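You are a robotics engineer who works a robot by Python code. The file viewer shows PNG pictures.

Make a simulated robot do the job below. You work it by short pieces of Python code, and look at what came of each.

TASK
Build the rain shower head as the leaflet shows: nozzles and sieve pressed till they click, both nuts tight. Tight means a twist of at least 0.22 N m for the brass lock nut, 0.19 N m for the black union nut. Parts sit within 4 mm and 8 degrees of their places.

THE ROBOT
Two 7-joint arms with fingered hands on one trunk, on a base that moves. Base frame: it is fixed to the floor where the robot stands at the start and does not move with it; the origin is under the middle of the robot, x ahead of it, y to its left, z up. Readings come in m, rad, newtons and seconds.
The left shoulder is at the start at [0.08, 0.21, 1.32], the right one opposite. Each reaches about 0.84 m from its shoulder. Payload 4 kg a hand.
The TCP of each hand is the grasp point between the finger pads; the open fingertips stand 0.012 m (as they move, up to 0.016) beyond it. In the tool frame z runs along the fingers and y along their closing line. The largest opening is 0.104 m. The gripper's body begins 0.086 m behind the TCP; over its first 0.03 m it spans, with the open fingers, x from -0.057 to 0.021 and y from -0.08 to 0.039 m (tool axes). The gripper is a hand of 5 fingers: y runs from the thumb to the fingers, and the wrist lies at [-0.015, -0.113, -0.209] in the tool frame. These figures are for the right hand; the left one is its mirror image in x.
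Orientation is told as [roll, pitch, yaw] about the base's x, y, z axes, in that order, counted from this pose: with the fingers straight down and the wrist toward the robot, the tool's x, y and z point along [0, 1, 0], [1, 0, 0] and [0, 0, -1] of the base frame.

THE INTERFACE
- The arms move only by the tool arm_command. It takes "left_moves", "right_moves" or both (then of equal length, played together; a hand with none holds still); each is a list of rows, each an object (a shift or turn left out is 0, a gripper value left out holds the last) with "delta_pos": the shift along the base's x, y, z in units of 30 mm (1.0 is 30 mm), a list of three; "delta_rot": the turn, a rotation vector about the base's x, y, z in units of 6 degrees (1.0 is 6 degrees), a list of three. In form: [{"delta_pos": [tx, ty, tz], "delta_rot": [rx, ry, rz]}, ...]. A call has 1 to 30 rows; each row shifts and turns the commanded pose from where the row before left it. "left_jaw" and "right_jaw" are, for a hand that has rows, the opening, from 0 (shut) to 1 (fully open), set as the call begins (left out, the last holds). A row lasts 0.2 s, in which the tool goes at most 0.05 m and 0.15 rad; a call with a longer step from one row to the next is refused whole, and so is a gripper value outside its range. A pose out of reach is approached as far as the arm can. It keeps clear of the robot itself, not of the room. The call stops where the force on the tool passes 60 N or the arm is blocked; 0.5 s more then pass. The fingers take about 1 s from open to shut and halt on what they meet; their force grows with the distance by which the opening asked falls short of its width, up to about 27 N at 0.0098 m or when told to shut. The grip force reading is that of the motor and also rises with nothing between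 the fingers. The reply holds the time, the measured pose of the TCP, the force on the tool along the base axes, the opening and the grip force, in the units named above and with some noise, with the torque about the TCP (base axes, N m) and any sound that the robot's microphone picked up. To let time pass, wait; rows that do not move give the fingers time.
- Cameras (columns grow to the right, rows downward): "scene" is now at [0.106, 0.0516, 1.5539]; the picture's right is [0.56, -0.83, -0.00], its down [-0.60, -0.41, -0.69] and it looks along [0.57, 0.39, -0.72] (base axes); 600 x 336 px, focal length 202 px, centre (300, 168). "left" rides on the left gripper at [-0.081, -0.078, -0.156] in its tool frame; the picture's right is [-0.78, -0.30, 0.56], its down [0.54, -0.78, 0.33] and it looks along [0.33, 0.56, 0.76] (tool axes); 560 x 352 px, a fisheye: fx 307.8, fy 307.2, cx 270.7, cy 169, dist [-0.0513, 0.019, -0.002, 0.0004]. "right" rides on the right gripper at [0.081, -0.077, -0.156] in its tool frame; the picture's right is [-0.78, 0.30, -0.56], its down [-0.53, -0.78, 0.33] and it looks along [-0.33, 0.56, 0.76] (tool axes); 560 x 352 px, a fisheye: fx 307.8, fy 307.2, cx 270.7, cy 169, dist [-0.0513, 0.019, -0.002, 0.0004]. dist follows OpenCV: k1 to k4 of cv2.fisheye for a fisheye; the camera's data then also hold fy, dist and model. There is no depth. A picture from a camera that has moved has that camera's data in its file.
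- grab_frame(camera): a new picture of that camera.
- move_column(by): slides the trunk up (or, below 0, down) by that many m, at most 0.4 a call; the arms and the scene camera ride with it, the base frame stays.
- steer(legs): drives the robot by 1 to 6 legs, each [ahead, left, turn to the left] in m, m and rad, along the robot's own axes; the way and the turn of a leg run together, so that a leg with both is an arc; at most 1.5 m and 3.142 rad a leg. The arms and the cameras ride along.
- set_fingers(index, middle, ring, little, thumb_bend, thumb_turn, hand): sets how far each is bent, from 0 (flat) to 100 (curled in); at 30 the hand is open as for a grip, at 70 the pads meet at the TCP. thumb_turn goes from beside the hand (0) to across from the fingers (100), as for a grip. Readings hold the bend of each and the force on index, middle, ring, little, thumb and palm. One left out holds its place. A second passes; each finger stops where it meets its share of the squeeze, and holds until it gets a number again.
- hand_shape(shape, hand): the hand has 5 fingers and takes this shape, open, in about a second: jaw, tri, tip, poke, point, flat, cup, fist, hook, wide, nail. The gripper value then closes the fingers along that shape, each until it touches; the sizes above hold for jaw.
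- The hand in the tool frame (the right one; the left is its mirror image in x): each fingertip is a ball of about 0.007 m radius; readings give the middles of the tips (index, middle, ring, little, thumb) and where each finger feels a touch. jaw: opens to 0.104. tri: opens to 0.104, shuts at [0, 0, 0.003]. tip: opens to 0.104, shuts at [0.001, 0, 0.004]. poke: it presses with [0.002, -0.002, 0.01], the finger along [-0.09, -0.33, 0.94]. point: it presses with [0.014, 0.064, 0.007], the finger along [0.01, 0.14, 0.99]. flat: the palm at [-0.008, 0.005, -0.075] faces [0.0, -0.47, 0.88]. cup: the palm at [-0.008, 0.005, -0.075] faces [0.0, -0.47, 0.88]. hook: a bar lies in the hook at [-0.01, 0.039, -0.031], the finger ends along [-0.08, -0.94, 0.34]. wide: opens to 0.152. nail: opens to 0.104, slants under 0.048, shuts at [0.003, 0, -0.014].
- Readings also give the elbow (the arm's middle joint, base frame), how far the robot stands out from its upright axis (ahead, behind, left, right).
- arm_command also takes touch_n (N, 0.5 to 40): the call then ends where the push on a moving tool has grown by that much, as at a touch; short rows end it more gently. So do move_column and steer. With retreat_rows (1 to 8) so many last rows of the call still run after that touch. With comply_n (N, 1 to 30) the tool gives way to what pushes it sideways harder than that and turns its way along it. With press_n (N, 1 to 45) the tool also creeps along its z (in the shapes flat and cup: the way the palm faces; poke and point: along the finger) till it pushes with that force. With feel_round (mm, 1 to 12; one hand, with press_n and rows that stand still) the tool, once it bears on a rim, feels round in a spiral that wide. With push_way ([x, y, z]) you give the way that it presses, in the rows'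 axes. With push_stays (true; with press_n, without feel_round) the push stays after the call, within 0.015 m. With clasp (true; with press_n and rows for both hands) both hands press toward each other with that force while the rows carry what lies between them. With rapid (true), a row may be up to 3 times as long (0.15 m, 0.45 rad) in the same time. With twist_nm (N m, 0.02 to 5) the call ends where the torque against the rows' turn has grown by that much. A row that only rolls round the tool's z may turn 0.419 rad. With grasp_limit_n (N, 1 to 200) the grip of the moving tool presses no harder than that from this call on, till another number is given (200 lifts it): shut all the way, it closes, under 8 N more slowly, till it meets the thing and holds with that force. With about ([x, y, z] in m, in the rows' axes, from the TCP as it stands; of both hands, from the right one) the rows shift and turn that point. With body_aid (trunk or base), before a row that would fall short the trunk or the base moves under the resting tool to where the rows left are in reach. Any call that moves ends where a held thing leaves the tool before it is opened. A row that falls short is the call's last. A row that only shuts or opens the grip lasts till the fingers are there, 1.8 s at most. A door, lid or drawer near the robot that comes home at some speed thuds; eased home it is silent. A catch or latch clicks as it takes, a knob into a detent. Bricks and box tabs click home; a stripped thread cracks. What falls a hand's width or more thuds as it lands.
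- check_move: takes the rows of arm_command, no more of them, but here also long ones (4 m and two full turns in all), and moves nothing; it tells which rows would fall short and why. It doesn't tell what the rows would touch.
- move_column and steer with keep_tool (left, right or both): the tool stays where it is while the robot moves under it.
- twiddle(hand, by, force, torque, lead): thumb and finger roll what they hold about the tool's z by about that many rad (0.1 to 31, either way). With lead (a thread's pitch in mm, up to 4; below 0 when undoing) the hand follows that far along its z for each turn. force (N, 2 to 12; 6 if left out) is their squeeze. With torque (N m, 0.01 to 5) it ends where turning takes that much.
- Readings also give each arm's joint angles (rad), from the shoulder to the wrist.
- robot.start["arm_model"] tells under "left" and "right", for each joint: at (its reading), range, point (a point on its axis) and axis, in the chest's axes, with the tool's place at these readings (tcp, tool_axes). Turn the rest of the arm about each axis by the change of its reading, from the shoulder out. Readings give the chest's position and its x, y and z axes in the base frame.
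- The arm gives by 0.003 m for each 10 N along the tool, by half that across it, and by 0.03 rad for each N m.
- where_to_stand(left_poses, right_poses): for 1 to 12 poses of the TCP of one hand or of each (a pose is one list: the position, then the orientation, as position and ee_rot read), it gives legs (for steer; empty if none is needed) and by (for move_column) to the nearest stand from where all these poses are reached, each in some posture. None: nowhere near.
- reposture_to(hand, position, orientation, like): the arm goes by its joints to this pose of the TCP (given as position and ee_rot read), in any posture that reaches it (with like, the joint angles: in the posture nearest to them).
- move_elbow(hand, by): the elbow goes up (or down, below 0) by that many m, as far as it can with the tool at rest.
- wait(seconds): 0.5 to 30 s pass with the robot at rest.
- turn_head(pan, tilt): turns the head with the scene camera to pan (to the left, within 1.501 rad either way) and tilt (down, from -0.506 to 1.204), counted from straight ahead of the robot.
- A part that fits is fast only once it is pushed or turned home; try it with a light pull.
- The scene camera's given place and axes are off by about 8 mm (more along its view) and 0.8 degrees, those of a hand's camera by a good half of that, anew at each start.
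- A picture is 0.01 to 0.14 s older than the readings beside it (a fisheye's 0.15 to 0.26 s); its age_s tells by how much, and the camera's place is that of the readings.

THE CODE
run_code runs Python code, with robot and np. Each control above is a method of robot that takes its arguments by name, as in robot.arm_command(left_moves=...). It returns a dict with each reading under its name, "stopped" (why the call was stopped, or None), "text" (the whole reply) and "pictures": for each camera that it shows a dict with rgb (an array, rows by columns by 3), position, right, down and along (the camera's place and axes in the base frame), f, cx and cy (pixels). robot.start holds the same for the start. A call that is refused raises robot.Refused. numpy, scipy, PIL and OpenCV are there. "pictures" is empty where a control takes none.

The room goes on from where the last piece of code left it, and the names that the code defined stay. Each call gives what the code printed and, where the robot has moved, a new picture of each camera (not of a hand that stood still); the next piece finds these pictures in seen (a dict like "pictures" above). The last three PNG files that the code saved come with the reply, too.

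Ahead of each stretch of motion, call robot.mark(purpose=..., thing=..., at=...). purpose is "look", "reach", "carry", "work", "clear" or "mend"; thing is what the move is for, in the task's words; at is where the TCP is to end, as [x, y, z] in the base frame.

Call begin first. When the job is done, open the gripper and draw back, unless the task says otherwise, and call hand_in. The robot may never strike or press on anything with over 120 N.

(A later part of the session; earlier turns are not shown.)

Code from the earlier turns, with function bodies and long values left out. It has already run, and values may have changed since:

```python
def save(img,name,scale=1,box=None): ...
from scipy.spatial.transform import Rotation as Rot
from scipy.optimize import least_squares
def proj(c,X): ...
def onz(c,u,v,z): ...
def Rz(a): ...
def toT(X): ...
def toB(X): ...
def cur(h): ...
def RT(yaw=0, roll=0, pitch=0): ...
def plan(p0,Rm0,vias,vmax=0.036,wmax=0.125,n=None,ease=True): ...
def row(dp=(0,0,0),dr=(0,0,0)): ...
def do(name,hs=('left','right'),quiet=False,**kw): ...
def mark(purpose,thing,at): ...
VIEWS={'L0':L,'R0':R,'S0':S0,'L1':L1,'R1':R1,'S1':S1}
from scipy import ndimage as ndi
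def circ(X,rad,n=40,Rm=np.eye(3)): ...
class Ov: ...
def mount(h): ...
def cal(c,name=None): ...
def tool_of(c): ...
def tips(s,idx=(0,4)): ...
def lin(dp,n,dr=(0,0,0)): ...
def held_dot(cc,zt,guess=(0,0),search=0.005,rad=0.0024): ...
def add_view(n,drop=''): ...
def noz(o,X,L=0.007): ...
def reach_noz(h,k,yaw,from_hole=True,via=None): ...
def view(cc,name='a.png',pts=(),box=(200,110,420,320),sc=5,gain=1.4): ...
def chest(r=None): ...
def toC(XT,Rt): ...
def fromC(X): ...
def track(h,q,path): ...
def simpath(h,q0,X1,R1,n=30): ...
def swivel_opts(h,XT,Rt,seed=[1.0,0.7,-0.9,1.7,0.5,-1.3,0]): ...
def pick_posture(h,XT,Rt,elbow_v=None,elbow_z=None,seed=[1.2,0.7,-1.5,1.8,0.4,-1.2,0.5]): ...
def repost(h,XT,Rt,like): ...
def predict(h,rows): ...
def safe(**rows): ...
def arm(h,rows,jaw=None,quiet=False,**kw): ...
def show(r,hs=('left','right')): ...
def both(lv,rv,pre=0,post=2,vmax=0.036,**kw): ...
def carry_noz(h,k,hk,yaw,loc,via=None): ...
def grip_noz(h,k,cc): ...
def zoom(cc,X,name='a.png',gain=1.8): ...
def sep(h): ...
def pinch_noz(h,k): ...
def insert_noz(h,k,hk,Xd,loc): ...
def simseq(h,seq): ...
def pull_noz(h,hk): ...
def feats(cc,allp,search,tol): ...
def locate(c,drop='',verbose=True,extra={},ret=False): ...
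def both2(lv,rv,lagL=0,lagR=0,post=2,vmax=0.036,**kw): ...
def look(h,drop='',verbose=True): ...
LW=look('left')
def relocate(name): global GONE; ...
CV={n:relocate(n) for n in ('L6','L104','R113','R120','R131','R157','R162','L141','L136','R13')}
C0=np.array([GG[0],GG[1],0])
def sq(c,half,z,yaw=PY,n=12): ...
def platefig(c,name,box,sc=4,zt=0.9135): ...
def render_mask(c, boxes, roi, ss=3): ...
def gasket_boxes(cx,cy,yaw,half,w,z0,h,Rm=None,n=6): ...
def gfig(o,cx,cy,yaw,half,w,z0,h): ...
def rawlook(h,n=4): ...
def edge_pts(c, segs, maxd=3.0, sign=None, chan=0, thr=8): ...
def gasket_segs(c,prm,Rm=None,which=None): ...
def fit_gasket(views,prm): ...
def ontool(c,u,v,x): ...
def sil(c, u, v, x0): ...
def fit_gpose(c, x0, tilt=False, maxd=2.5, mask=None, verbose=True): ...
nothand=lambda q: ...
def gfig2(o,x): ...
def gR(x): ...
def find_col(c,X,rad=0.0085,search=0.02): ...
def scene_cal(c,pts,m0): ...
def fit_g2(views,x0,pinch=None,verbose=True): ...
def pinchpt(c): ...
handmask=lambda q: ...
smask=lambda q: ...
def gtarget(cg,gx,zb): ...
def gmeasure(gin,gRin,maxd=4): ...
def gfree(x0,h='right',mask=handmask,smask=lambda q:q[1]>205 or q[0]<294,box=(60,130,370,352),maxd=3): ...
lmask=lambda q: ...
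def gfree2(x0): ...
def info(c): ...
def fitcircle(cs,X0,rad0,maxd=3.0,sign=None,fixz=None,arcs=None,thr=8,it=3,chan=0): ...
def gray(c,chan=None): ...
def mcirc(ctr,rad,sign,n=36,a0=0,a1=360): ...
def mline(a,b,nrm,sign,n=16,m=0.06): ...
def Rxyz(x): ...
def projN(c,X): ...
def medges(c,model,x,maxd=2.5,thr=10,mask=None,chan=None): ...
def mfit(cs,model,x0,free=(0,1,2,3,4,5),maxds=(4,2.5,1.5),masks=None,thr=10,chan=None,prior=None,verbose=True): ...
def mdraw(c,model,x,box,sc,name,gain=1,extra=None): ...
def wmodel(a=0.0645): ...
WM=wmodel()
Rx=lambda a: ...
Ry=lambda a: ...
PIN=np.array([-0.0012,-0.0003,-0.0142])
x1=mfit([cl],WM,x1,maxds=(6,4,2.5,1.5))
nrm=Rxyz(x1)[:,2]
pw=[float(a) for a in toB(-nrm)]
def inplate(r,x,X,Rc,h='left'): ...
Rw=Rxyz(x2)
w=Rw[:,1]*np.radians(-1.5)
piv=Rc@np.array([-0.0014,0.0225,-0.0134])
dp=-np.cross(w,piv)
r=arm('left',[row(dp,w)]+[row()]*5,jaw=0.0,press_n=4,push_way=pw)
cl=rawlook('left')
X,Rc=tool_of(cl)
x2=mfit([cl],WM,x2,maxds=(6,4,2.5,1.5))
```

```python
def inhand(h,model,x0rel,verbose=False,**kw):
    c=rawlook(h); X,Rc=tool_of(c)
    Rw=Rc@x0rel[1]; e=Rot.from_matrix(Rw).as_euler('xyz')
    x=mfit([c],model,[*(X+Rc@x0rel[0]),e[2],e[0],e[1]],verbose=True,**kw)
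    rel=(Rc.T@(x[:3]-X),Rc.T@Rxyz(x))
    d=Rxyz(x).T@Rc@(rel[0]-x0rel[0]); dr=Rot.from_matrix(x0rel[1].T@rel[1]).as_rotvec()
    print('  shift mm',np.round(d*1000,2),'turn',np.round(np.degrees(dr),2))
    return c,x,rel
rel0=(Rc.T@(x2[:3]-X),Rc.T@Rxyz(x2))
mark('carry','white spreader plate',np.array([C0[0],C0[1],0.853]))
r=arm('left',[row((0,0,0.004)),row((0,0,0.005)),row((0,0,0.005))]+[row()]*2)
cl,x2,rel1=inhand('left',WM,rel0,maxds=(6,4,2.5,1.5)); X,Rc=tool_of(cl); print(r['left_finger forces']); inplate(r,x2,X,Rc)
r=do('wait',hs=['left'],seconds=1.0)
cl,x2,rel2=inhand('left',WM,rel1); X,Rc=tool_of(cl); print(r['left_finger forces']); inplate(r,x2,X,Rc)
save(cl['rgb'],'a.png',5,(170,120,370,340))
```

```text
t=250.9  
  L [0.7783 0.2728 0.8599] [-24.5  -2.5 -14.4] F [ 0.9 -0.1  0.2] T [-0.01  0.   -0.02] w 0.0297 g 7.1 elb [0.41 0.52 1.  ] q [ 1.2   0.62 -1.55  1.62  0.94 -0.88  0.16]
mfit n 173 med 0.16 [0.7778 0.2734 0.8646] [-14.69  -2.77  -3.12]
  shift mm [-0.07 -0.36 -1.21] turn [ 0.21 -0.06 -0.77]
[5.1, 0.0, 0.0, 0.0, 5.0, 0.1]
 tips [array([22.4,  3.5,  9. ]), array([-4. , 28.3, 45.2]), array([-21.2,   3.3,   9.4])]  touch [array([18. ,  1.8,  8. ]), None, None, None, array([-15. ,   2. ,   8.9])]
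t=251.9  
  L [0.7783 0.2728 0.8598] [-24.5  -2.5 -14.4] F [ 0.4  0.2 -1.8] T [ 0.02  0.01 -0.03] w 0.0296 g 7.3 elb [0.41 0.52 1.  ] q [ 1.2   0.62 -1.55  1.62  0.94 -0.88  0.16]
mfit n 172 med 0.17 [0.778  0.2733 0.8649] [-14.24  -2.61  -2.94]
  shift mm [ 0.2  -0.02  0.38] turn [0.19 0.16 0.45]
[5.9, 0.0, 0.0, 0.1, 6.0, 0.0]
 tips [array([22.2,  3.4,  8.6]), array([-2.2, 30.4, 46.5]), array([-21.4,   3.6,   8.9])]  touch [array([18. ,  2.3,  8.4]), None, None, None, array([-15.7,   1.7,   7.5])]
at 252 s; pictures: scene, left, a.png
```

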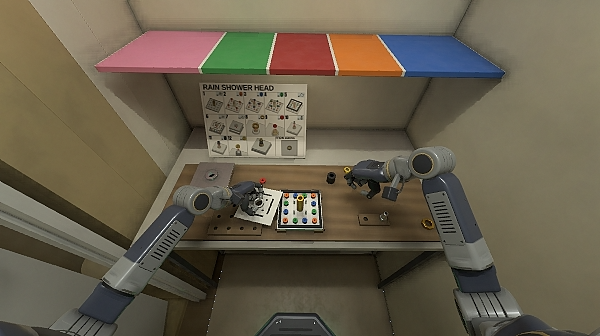

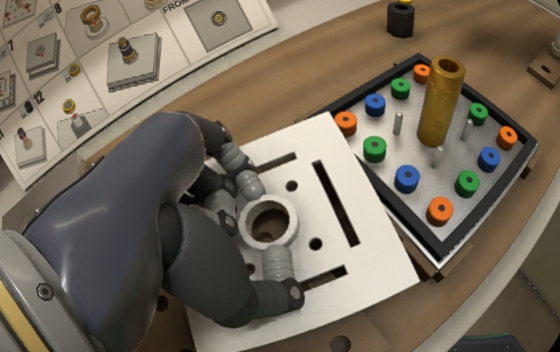

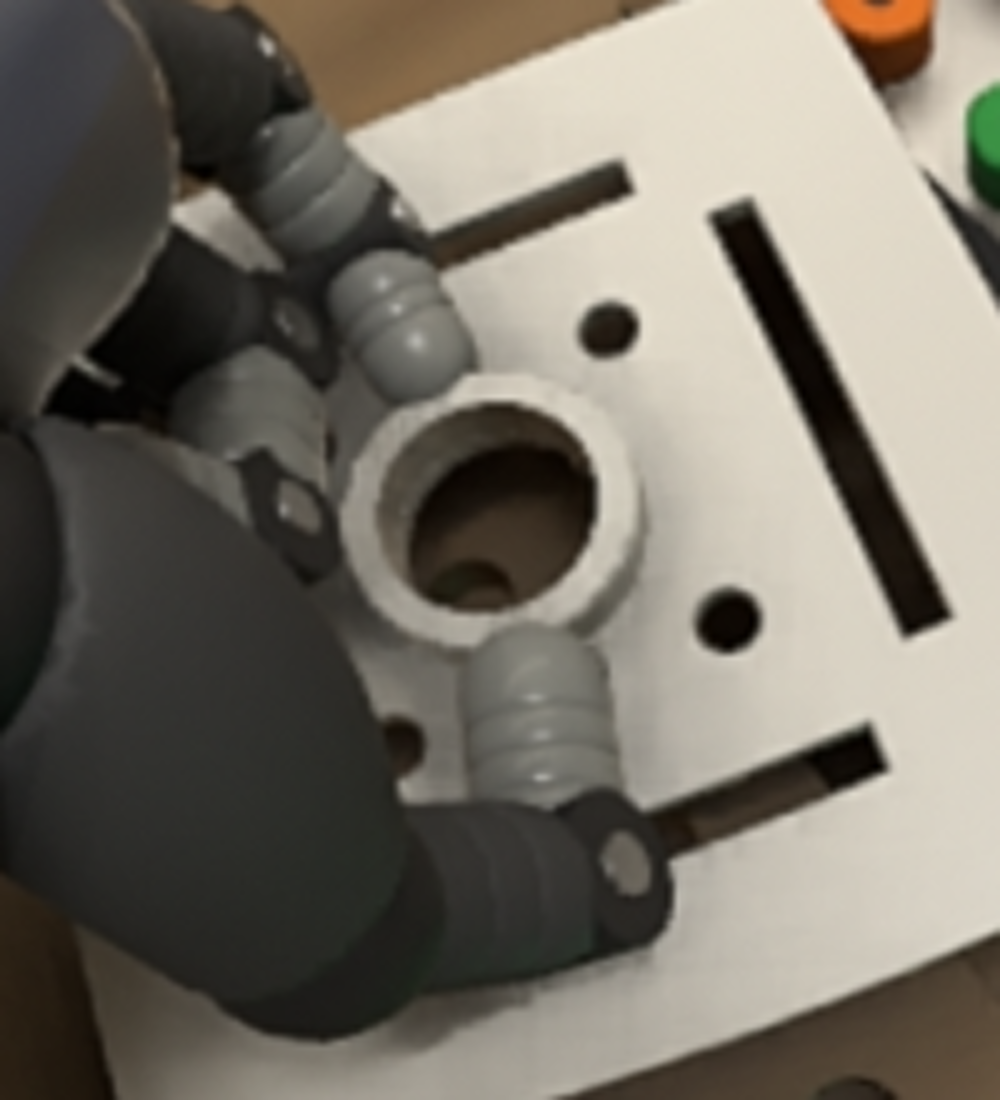

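```python
def toolfor(rel,ctr,yaw):
    Rt=Rz(np.radians(yaw))@rel[1].T
    return np.array(ctr)-Rt@rel[0],Rt
p,Rm=cur('left')
X1,R1_=toolfor(rel2,[0.776,0.262,0.905],-8)
X2,R2_=toolfor(rel2,[0.775,0.20,0.926],-2)
X3,R3_=toolfor(rel2,[C0[0]-0.0008,C0[1],0.923],0.77)
r=arm('left',plan(p,Rm,[(X1,R1_),(X2,R2_),(X3,R3_)],vmax=0.02)+[row()]*3)
cl,x2,rel3=inhand('left',WM,rel2,maxds=(4,2.5,1.5)); X,Rc=tool_of(cl); print(r['left_finger forces']); inplate(r,x2,X,Rc)
cr=rawlook('right')
save(cl['rgb'],'a.png',2); save(cr['rgb'],'b.png',4,(40,0,300,180))
```

```text
t=255.1  
  L [0.7736 0.1339 0.9161] [-22.1   0.3   0.6] F [ 0.6 -0.1 -0.2] T [-0.   -0.03 -0.04] w 0.0296 g 7.2 elb [0.5  0.46 1.01] q [ 0.56  0.61 -1.33  1.77  0.29 -1.21  1.08]
mfit n 152 med 0.16 [0.7735 0.1341 0.9211] [ 0.76 -0.08 -0.13]
  shift mm [ 0.02 -0.01 -0.13] turn [ 0.17 -0.05  0.07]
[5.9, 0.0, 0.0, 0.0, 6.0, 0.0]
 tips [array([22.1,  3.4,  8.7]), array([-2.2, 30.6, 46.5]), array([-21.5,   3.6,   9. ])]  touch [array([19.1,  2.3,  7.5]), None, None, None, array([-15.6,   0.8,   6.8])]
at 255 s; pictures: scene, left, a.png, b.png
```

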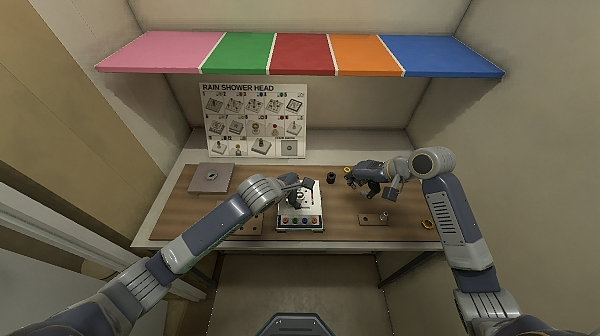

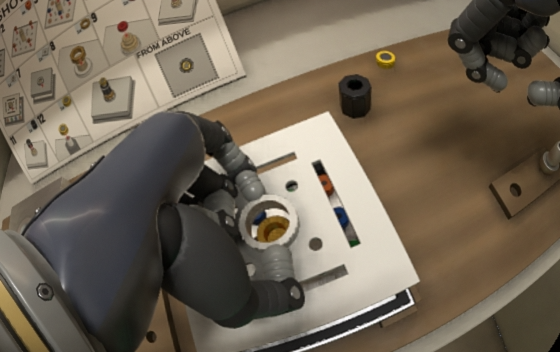

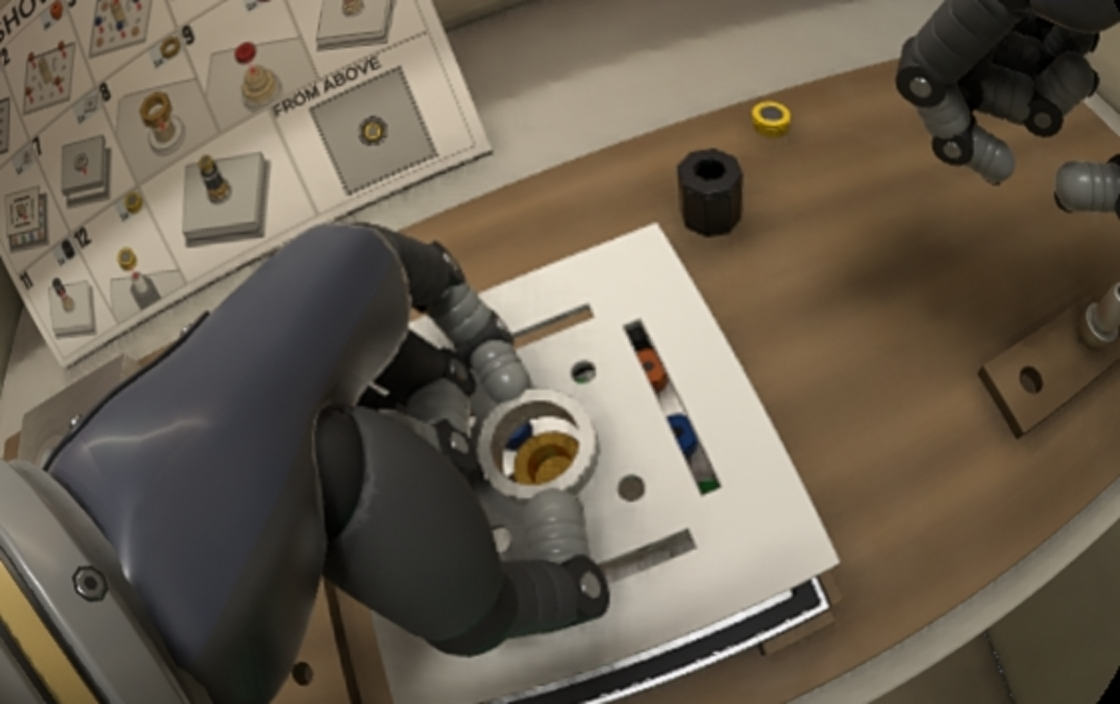

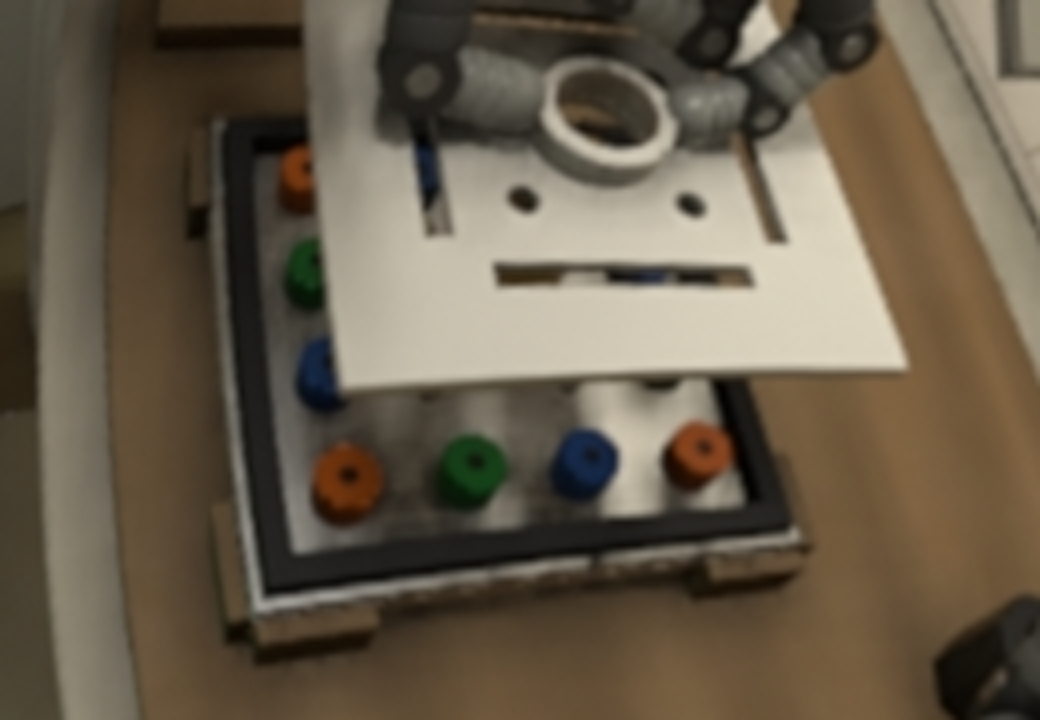

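```python
CV['Lover']=cl
yel=lambda g: g[...,0]-g[...,2]
STM=mcirc([0,0,0],0.007,1,36)
xs=mfit([CV['Lg'],CV['Rg'],CV['Lfall']],STM,[C0[0],C0[1],0.913,0,0,0],free=(0,1,2),maxds=(3,2))
SO=mcirc([0,0,0],0.0115,-1,36)
xs2=mfit([CV['Lg'],CV['Rg'],CV['Lfall']],SO,xs,free=(0,1,2),maxds=(2,1.5))
STEMZ=xs[2]
ST2=mcirc([0,0,0],0.007,1,18,-80,90)
ST3=mcirc([0,0,0],0.0115,-1,18,-70,80)
xa=mfit([cl],ST3,[C0[0],C0[1],STEMZ,0,0,0],free=(0,1),maxds=(4,2),chan=yel)
xb=mfit([cl],ST2,xa,free=(0,1),maxds=(2,1.5))
mdraw(cl,STM+SO,xa,(235,190,305,255),14,'a.png',extra=[(WM,x2,(255,0,0))])
print('plate',x2[:3],'stem',xa[:3],xb[:3])
cr=look('right'); x3=mfit([cr],WM,x2,maxds=(4,2.5,1.5))
```

```text
mfit n 108 med 0.11 [0.7743 0.1337 0.9131] [0. 0. 0.]
mfit n 95 med 0.25 [0.7747 0.1337 0.9128] [0. 0. 0.]
mfit n 18 med 0.19 [0.7718 0.1345 0.9131] [0. 0. 0.]
mfit n 18 med 0.06 [0.7723 0.134  0.9131] [0. 0. 0.]
plate [0.7735 0.1341 0.9211] stem [0.7718 0.1345 0.9131] [0.7723 0.134  0.9131]
locate 5 rms 0.31 [ 1.6 -0.9 -1. ] [ 0.02 -0.01 -0.14]
mfit n 170 med 0.22 [0.7755 0.1341 0.9221] [ 0.6  -0.31 -0.1 ]
at 255 s; pictures: a.png
```

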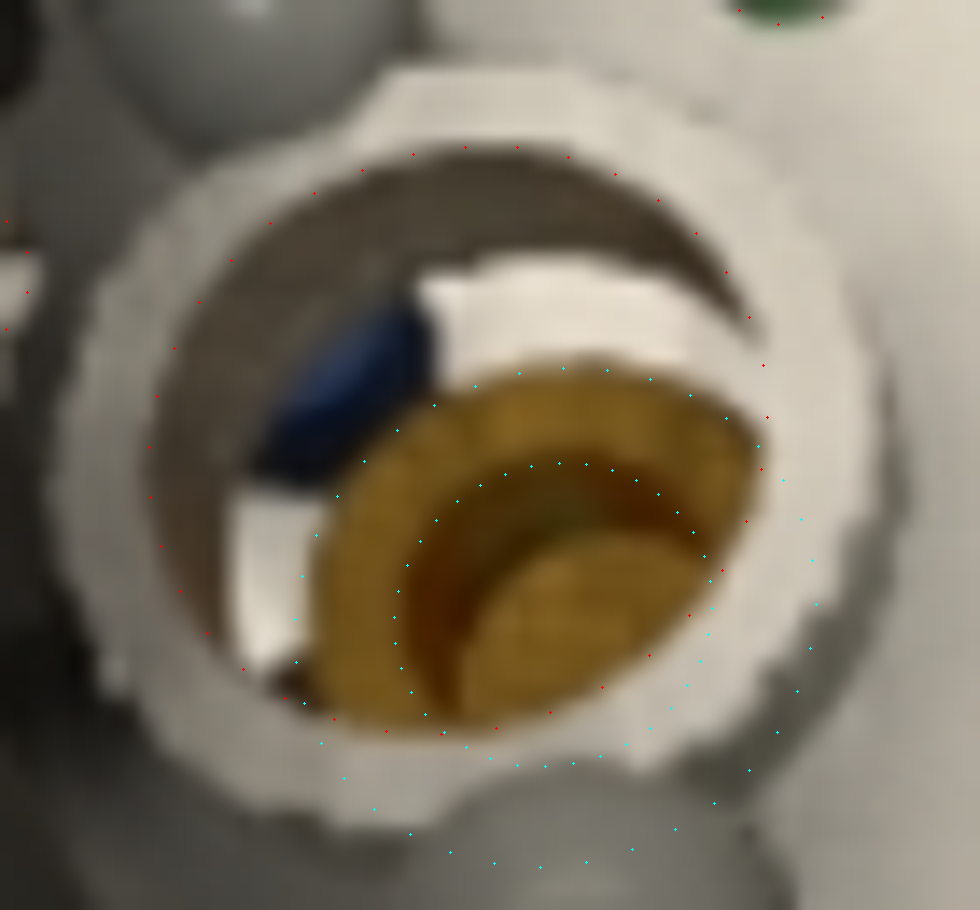

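```python
r=arm('left',[row((-0.0012,-0.0002,-0.001)),row((0,0,-0.001)),row()]+lin((0,0,-0.013),5)+[row()]*2,touch_n=2.0)
cl,x2,rel4=inhand('left',WM,rel3,maxds=(4,2.5,1.5)); print(r['left_finger forces'],r.get('left_mean force'))
xb=mfit([cl],mcirc([0,0,0],0.007,1,36),[0.7723,0.134,STEMZ,0,0,0],free=(0,1),maxds=(3,1.5))
mdraw(cl,STM+SO,xb,(235,190,305,255),14,'a.png',extra=[(WM,x2,(255,0,0))])
```

```text
t=257.3  
  L [0.7718 0.1336 0.9016] [-22.1   0.3   0.6] F [ 0.5 -0.9 -0.8] T [ 0.    0.   -0.02] w 0.0297 g 6.6 elb [0.49 0.46 1.  ] q [ 0.59  0.58 -1.37  1.75  0.26 -1.17  1.08]
mfit n 159 med 0.17 [0.7716 0.1334 0.9072] [ 0.79 -1.51 -0.22]
  shift mm [-0.11 -0.41  0.6 ] turn [-1.43 -0.09  0.02]
[5.9, 0.0, 0.0, 0.0, 5.8, 0.0] [0.04, 0.18, -0.45]
mfit n 34 med 0.14 [0.7728 0.1333 0.9131] [0. 0. 0.]
at 257 s; pictures: scene, left, a.png
```

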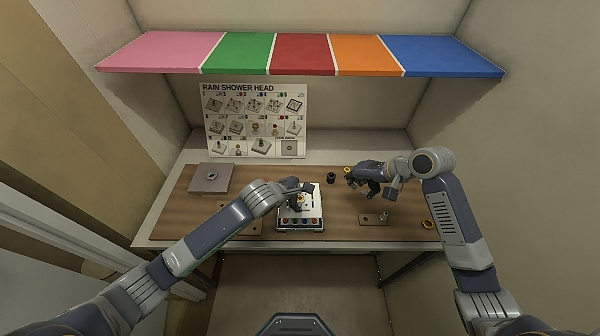

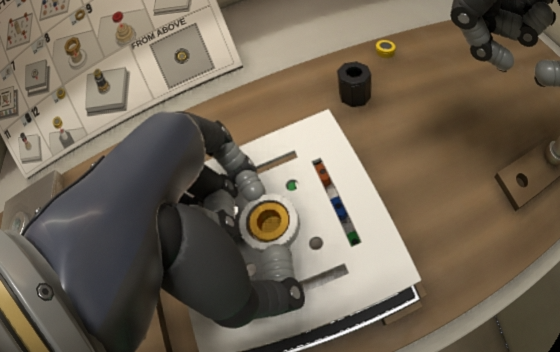

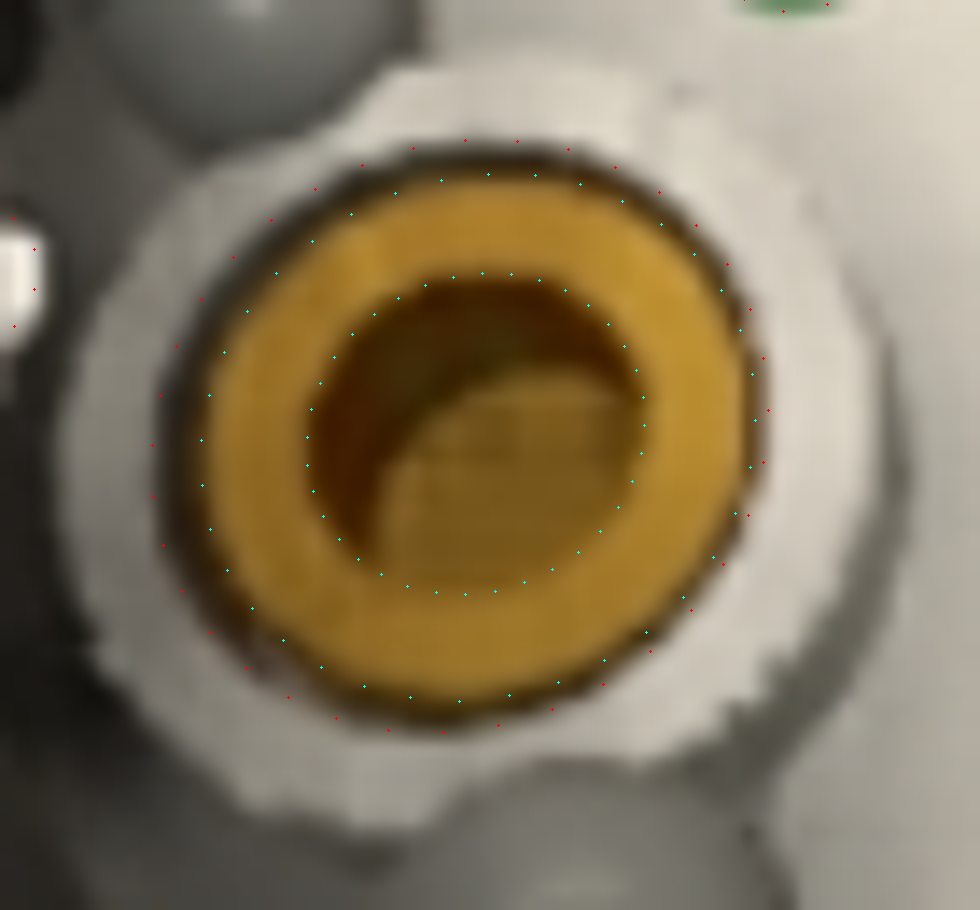

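```python
X,Rc=tool_of(cl); w=np.array([np.radians(1.4),np.radians(0.2),0])
dp=np.cross(w,X-x2[:3])+np.array([0.0007,0,-0.002])
r=arm('left',[row(dp,w)]+lin((0,0,-0.030),8)+[row()]*2,touch_n=2.5)
cl,x2,rel5=inhand('left',WM,rel4,maxds=(4,2.5,1.5)); print(r['left_finger forces'],r.get('left_mean force'))
cr=look('right'); x3=mfit([cr],WM,x2,maxds=(4,2.5,1.5))
PINS=sum([mcirc(Rz(np.radians(0.77))@[0.02*a,0.02*b,0],0.0025,0,10) for a in (1,-1) for b in (1,-1)],[])
save(cl['rgb'],'a.png',5,(170,120,370,340)); save(cr['rgb'],'b.png',4,(40,0,300,180))
```

```text
t=259.8  
  L [0.7737 0.1345 0.8687] [-20.6   0.3   0.5] F [-0.1  0.8 -0.8] T [0.05 0.01 0.  ] w 0.0296 g 7.6 elb [0.48 0.45 0.99] q [ 0.6   0.54 -1.4   1.68  0.21 -1.1   1.07]
mfit n 139 med 0.21 [0.7735 0.1341 0.8741] [ 0.86  0.18 -0.24]
  shift mm [ 0.01 -0.11 -0.21] turn [ 0.15 -0.02  0.14]
[5.9, 0.1, 0.1, 0.1, 5.8, 0.0] [0.2, 0.1, -0.66]
locate: no features
mfit n 164 med 0.17 [0.773  0.1353 0.8755] [1.02 0.12 0.09]
at 260 s; pictures: scene, left, a.png, b.png
```

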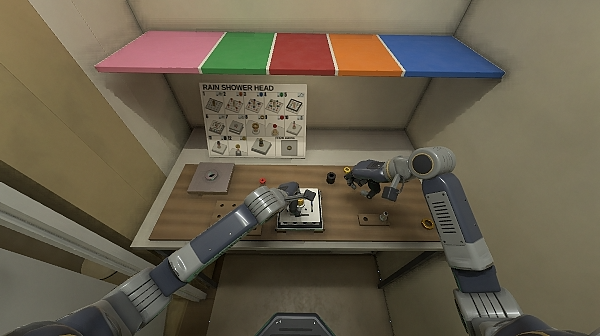

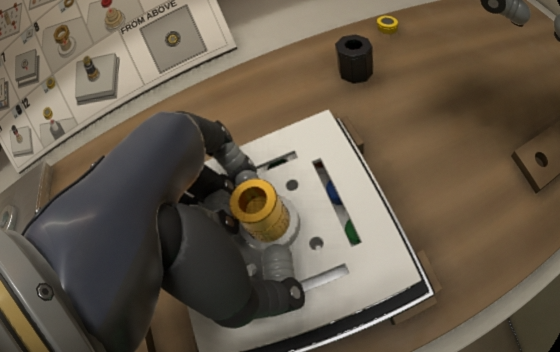

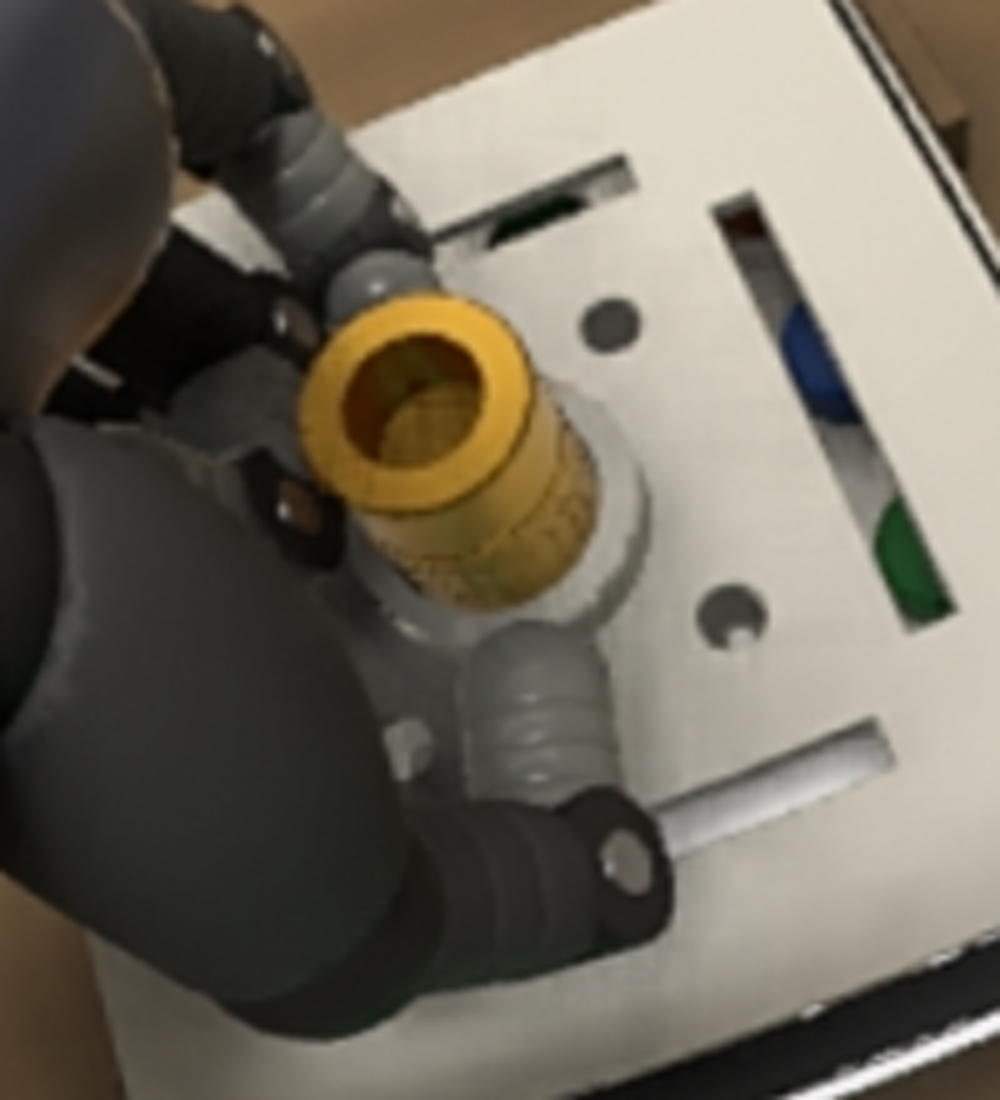

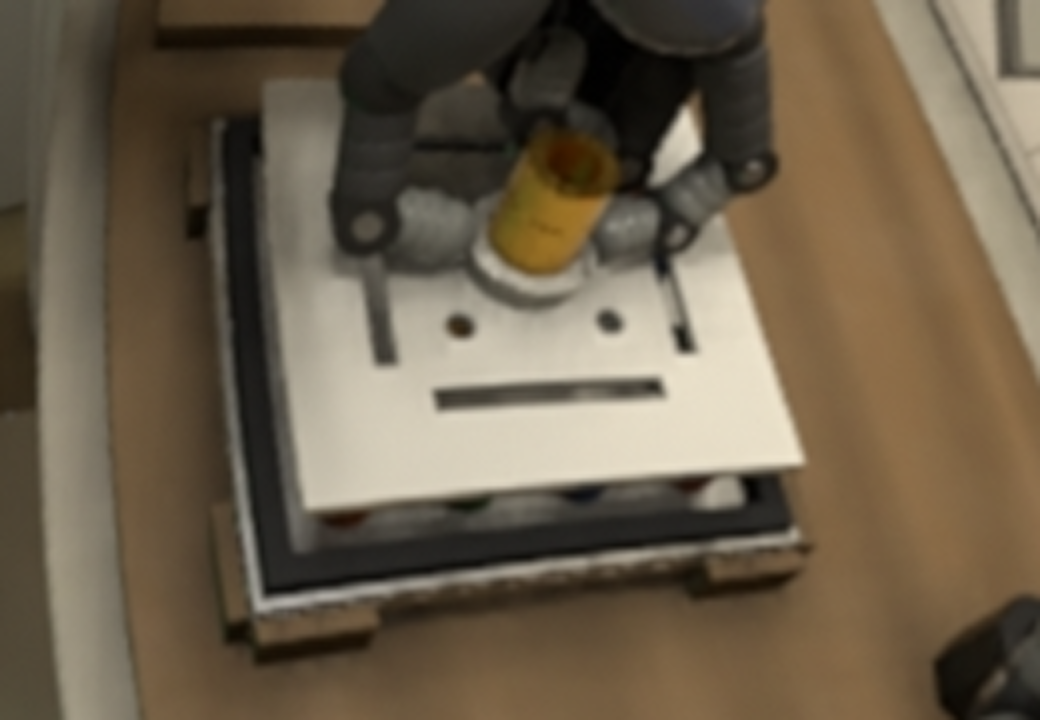

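```python
r=arm('left',lin((0,0,-0.018),7)+[row()]*2,touch_n=2.5)
cl,x2,rel6=inhand('left',WM,rel5,maxds=(4,2.5,1.5)); print(r['left_finger forces'],r.get('left_mean force'),r.get('left_touch'))
cr=rawlook('right'); x3=mfit([cr],WM,x2,maxds=(4,2.5,1.5))
save(cl['rgb'],'a.png',5,(170,120,370,340)); save(cr['rgb'],'b.png',4,(40,0,300,180))
```

```text
t=261.8 STOP: stopped in row 8 (left hand): the force on the tool changed by as much as was asked; the commanded pose now lies on the row's line, as far along as the tool got 
  L [0.7721 0.1351 0.8557] [-20.5   0.5   0.6] F [ 0.4 -2.  -0.9] T [0.04 0.01 0.01] w 0.0297 g 7.1 elb [0.48 0.45 0.99] q [ 0.61  0.52 -1.43  1.65  0.19 -1.06  1.07]
mfit n 150 med 0.20 [0.7718 0.1342 0.8613] [ 0.85 -0.1  -0.23]
  shift mm [-0.12 -0.54  0.13] turn [-0.34 -0.1  -0.06]
[5.4, 0.0, 0.1, 0.1, 5.5, 0.1] None [[-0.0025, 0.0175, -0.0123], None, None, None, [-0.0039, -0.016, -0.0122]]
mfit n 163 med 0.19 [0.7729 0.1359 0.8615] [ 0.98 -0.29  0.14]
at 262 s; pictures: scene, left, a.png, b.png
```

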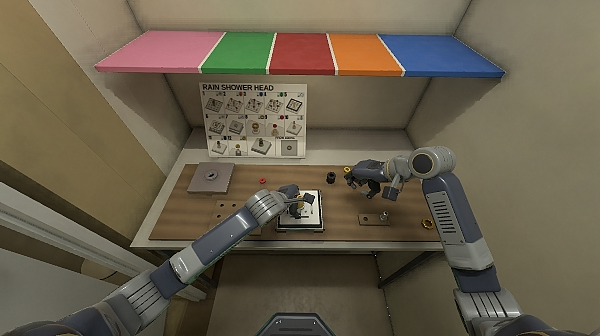

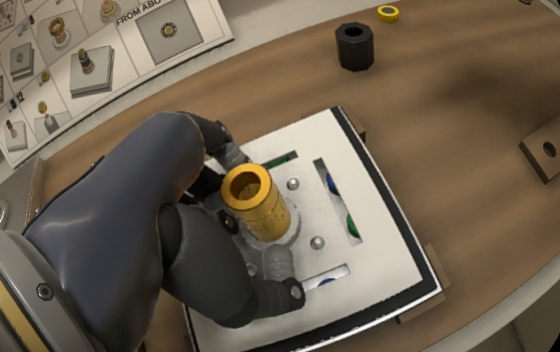

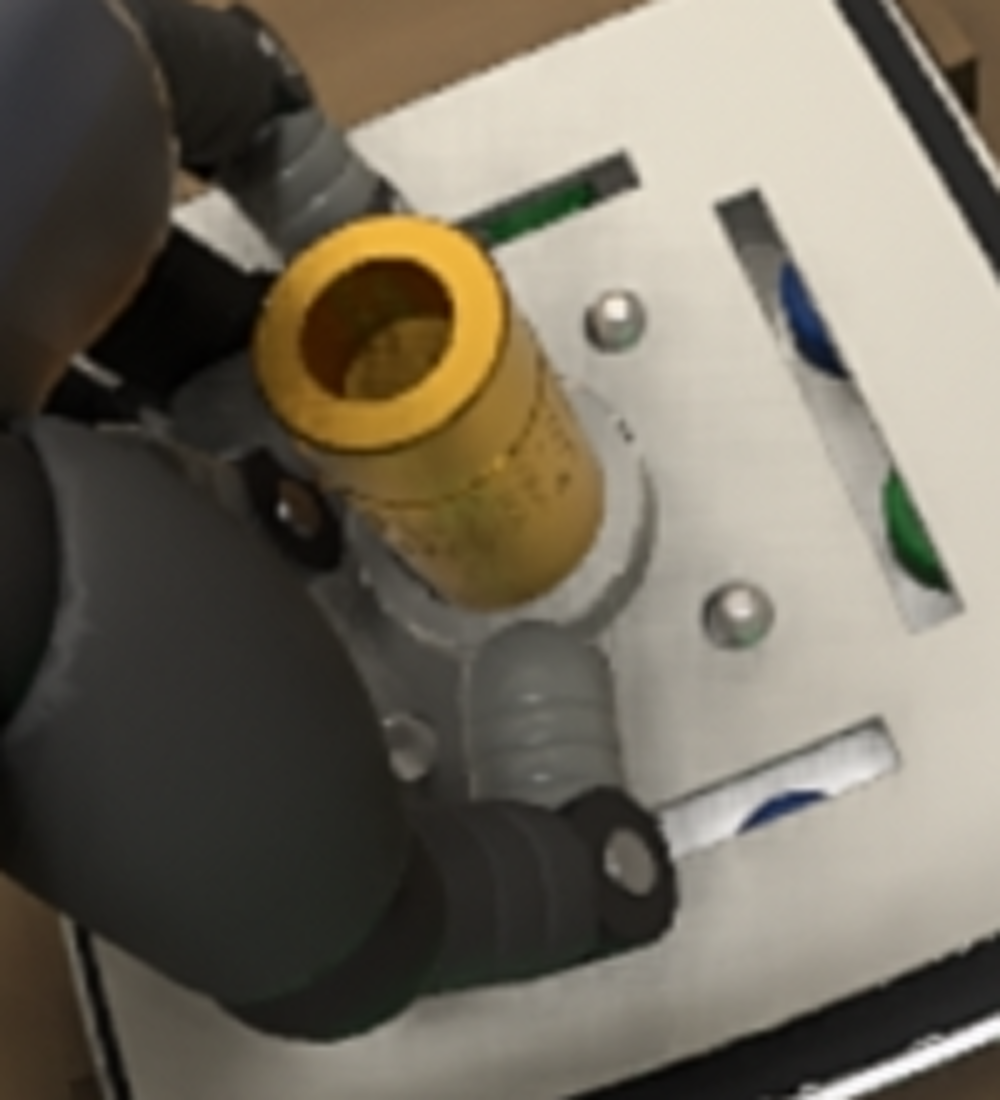

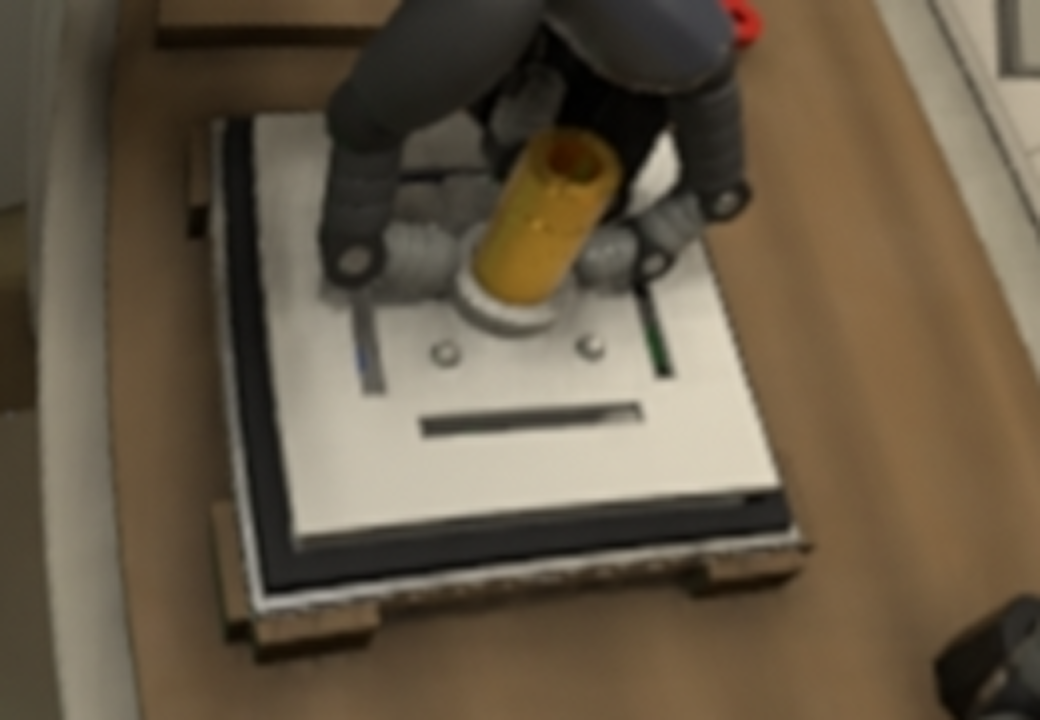

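```python
cs=[CV['Lw'],cal(VIEWS['L201']),LW]
def cmodel(a=0.071,hb=0.009,rb=0.022,ri=0.0128,H=0.02):
    m=[]
    for k in range(4):
        Q=Rz(k*np.pi/2)
        m+=mline(Q@[a,-a,0],Q@[a,a,0],Q@[1,0,0],0,20)
    m+=mcirc([0,0,hb],rb,0,36)+mcirc([0,0,hb],ri,0,24)
    return m
xc=np.array([0.9045,0.4765,0.8524,0,0,0])
CM=cmodel()
mdraw(CV['Lw'],CM,xc,(170,10,360,160),6,'a.png',gain=1.4)
mdraw(CV['Lw'],CM,xc,(210,48,280,112),14,'b.png',gain=1.5)
mdraw(LW,CM,xc,(200,35,380,205),6,'c.png',gain=1.4)
```

```text
at 262 s; pictures: a.png, b.png, c.png
```

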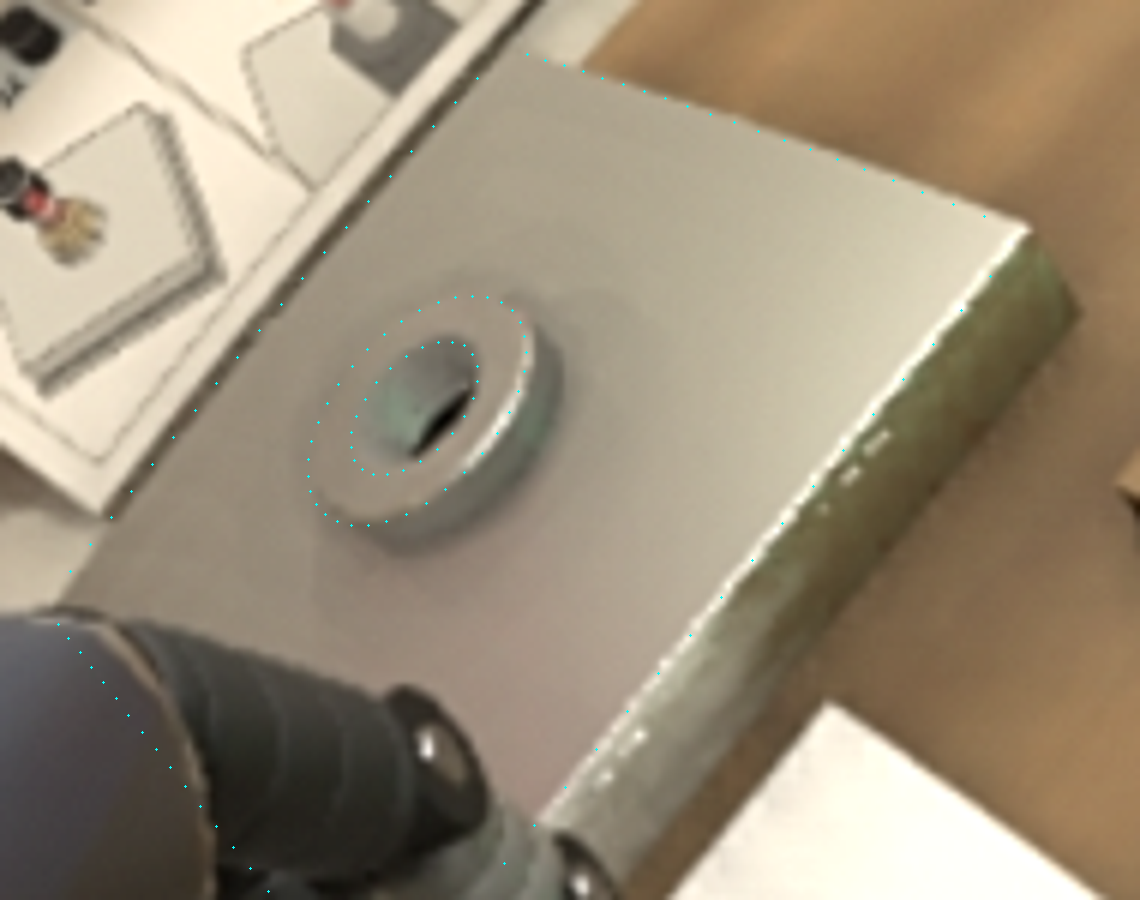

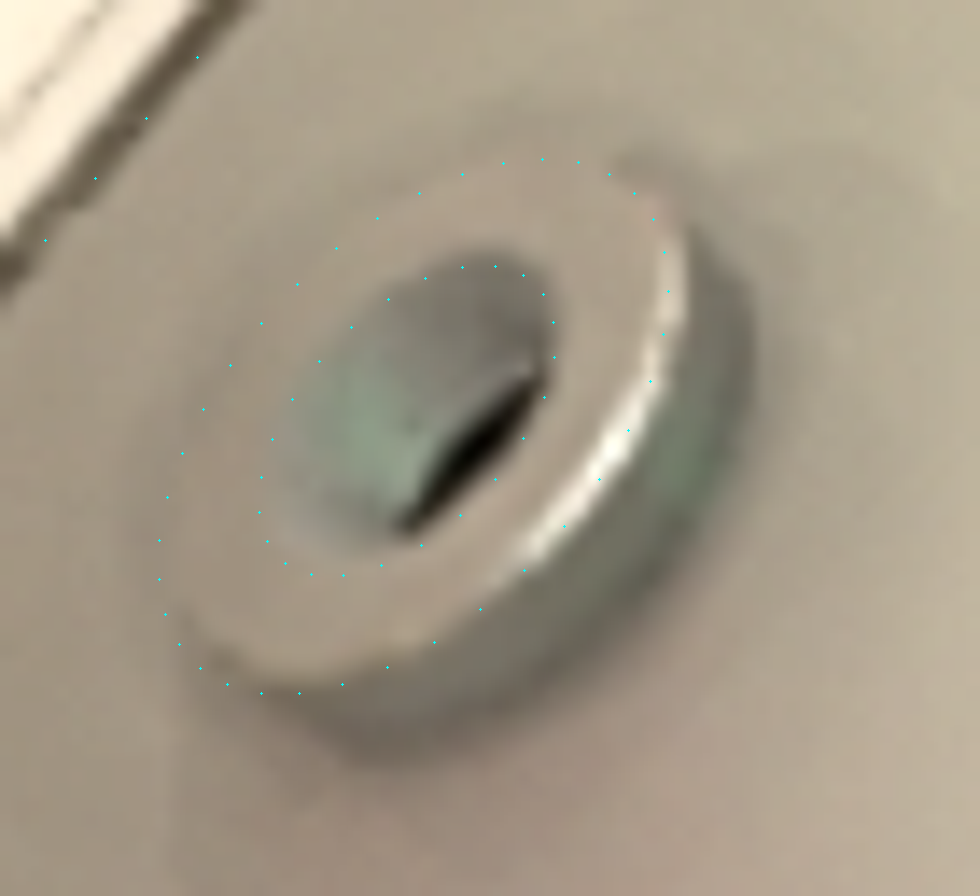

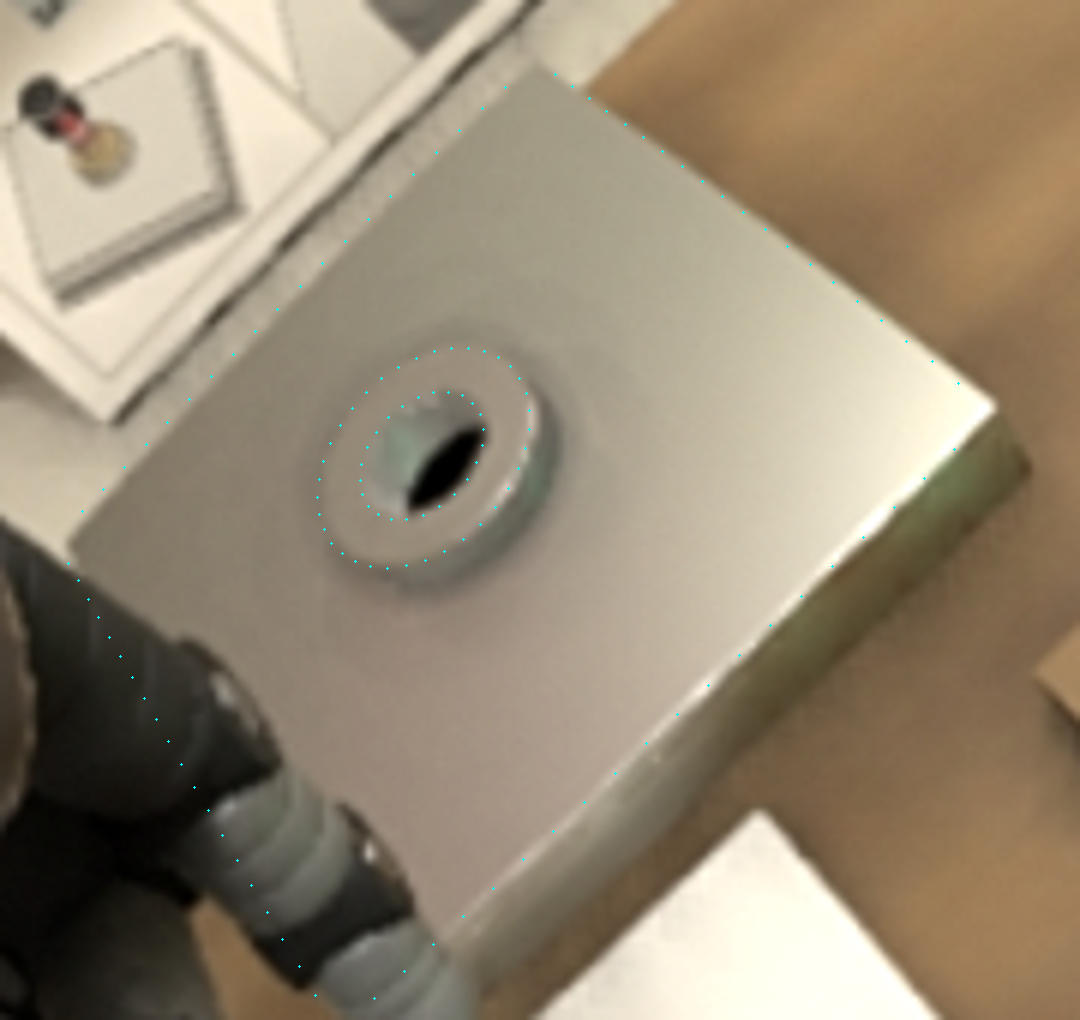

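```python
c=CV['Lw']
def pix(u,v,s,x0,y0): return x0+u/s-0.5,y0+v/s-0.5
def wall(c,top,bot,zb=None,zt=None):
    if zb is not None:
        B=toT(onz(c,*bot,zb)); f=lambda z: np.ravel(proj(c,toB(np.array([B[0],B[1],z[0]]))))-np.array(top)
        s=least_squares(f,[zb+0.01]); return B,s.x[0]-zb,s.fun
    T_=toT(onz(c,*top,zt)); f=lambda z: np.ravel(proj(c,toB(np.array([T_[0],T_[1],z[0]]))))-np.array(bot)
    s=least_squares(f,[zt-0.01]); return T_,zt-s.x[0],s.fun
print(wall(c,pix(1031,229,6,170,10),pix(1080,311,6,170,10),zb=0.8324))
print(wall(LW,pix(997,405,6,200,35),pix(1031,466,6,200,35),zb=0.8324))
# profile along the boss wall
for c in (CV['Lw'],LW,cal(VIEWS['L201'])):
    cp=toT(np.array(c['position'])); d=cp[:2]-xc[:2]; d/=np.linalg.norm(d)
    zs=np.arange(0.866,0.846,-0.001)
    q=projN(c,[np.array([*(xc[:2]+0.022*d),z]) for z in zs])
    print(np.round(ndi.map_coordinates(gray(c),[q[:,1],q[:,0]],order=3)).astype(int))
print(np.round(zs,3))
```

```text
(array([0.8345, 0.4043, 0.8324]), np.float64(0.019124316412065245), array([-0.2902,  0.1852]))
(array([0.8348, 0.4041, 0.8324]), np.float64(0.018965634097967143), array([-0.1799,  0.1058]))
[106 104 108 132 141 105  75  69  71  71  69  65  64  66  71  77  84  90  95  98 101]
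[104 103 106 113 113 102  87  76  72  71  70  67  65  68  76  83  87  91  94  97 100]
[ 96  95 115 142 108  72  68  68  67  67  65  61  60  66  72  79  84  87  90  92  94]
[0.866 0.865 0.864 0.863 0.862 0.861 0.86  0.859 0.858 0.857 0.856 0.855 0.854 0.853 0.852 0.851 0.85  0.849 0.848 0.847 0.846]
at 262 s; pictures: none, as the robot has not moved
```

```python
mark('clear','white spreader plate',np.array([0.775,0.17,0.89]))
r=arm('left',[row((0,0.001,0)),row((0,0.002,0.001))],jaw=0.42)
print(r['left_finger forces'],r.get('left_touch'))
xc=np.array([0.9052,0.4755,0.8514,np.radians(0.6),0,0])
Rg=Rz(np.radians(-12))@Rx(-19)@RT(0)
side=Rz(np.radians(-12))[:,1]
hov=xc[:3]+[0,0,0.030]+side*0.0025-Rg@PIN
mark('reach','cover',hov-[0,0,0.022])
p,Rm=cur('left')
rows=plan(p,Rm,[(p+[0,0.005,0.014],Rm),(p+[0.002,0.04,0.045],Rm),(np.array([0.84,0.34,0.92]),Rg),(hov+[-0.004,-0.012,0.014],Rg),(hov,Rg)],vmax=0.04)+[row()]*3
r=arm('left',rows,jaw=0.49)
print(r['left_fingertips'])
cl=look('left'); cr=rawlook('right'); x3=mfit([cr],WM,x3,maxds=(4,2.5,1.5))
save(cl['rgb'],'a.png',2); save(cr['rgb'],'b.png',4,(40,0,300,180))
```

```text
t=263.3  
  L [0.7742 0.1381 0.8566] [-20.5   0.4   0.6] F [-0.1 -0.5  0.7] T [-0.03  0.01  0.02] w 0.0428 g 0.1 elb [0.48 0.46 0.99] q [ 0.63  0.52 -1.43  1.66  0.2  -1.06  1.06]
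[0.1, 0.1, 0.0, 0.1, 0.0, 0.1] None
t=267.2  
  L [0.9054 0.4721 0.8671] [-19.1   0.1 -12.2] F [ 0.9 -0.1  0.3] T [-0.    0.02 -0.03] w 0.0508 g 0.1 elb [0.51 0.55 1.07] q [ 0.87  0.98 -1.1   0.85  1.41 -1.   -0.43]
[[-0.0009, 0.0324, -0.0125], [0.0097, -0.0027, -0.0466], [0.025, -0.0073, -0.0568], [0.0351, -0.0079, -0.0619], [-0.0002, -0.033, -0.0117]]
locate 4 rms 0.18 [ 1.3  3.4 -0.2] [-0.04 -0.01 -0.08]
mfit n 223 med 0.12 [0.7738 0.135  0.8606] [ 0.81 -0.04  0.04]
at 267 s; pictures: scene, left, a.png, b.png
```

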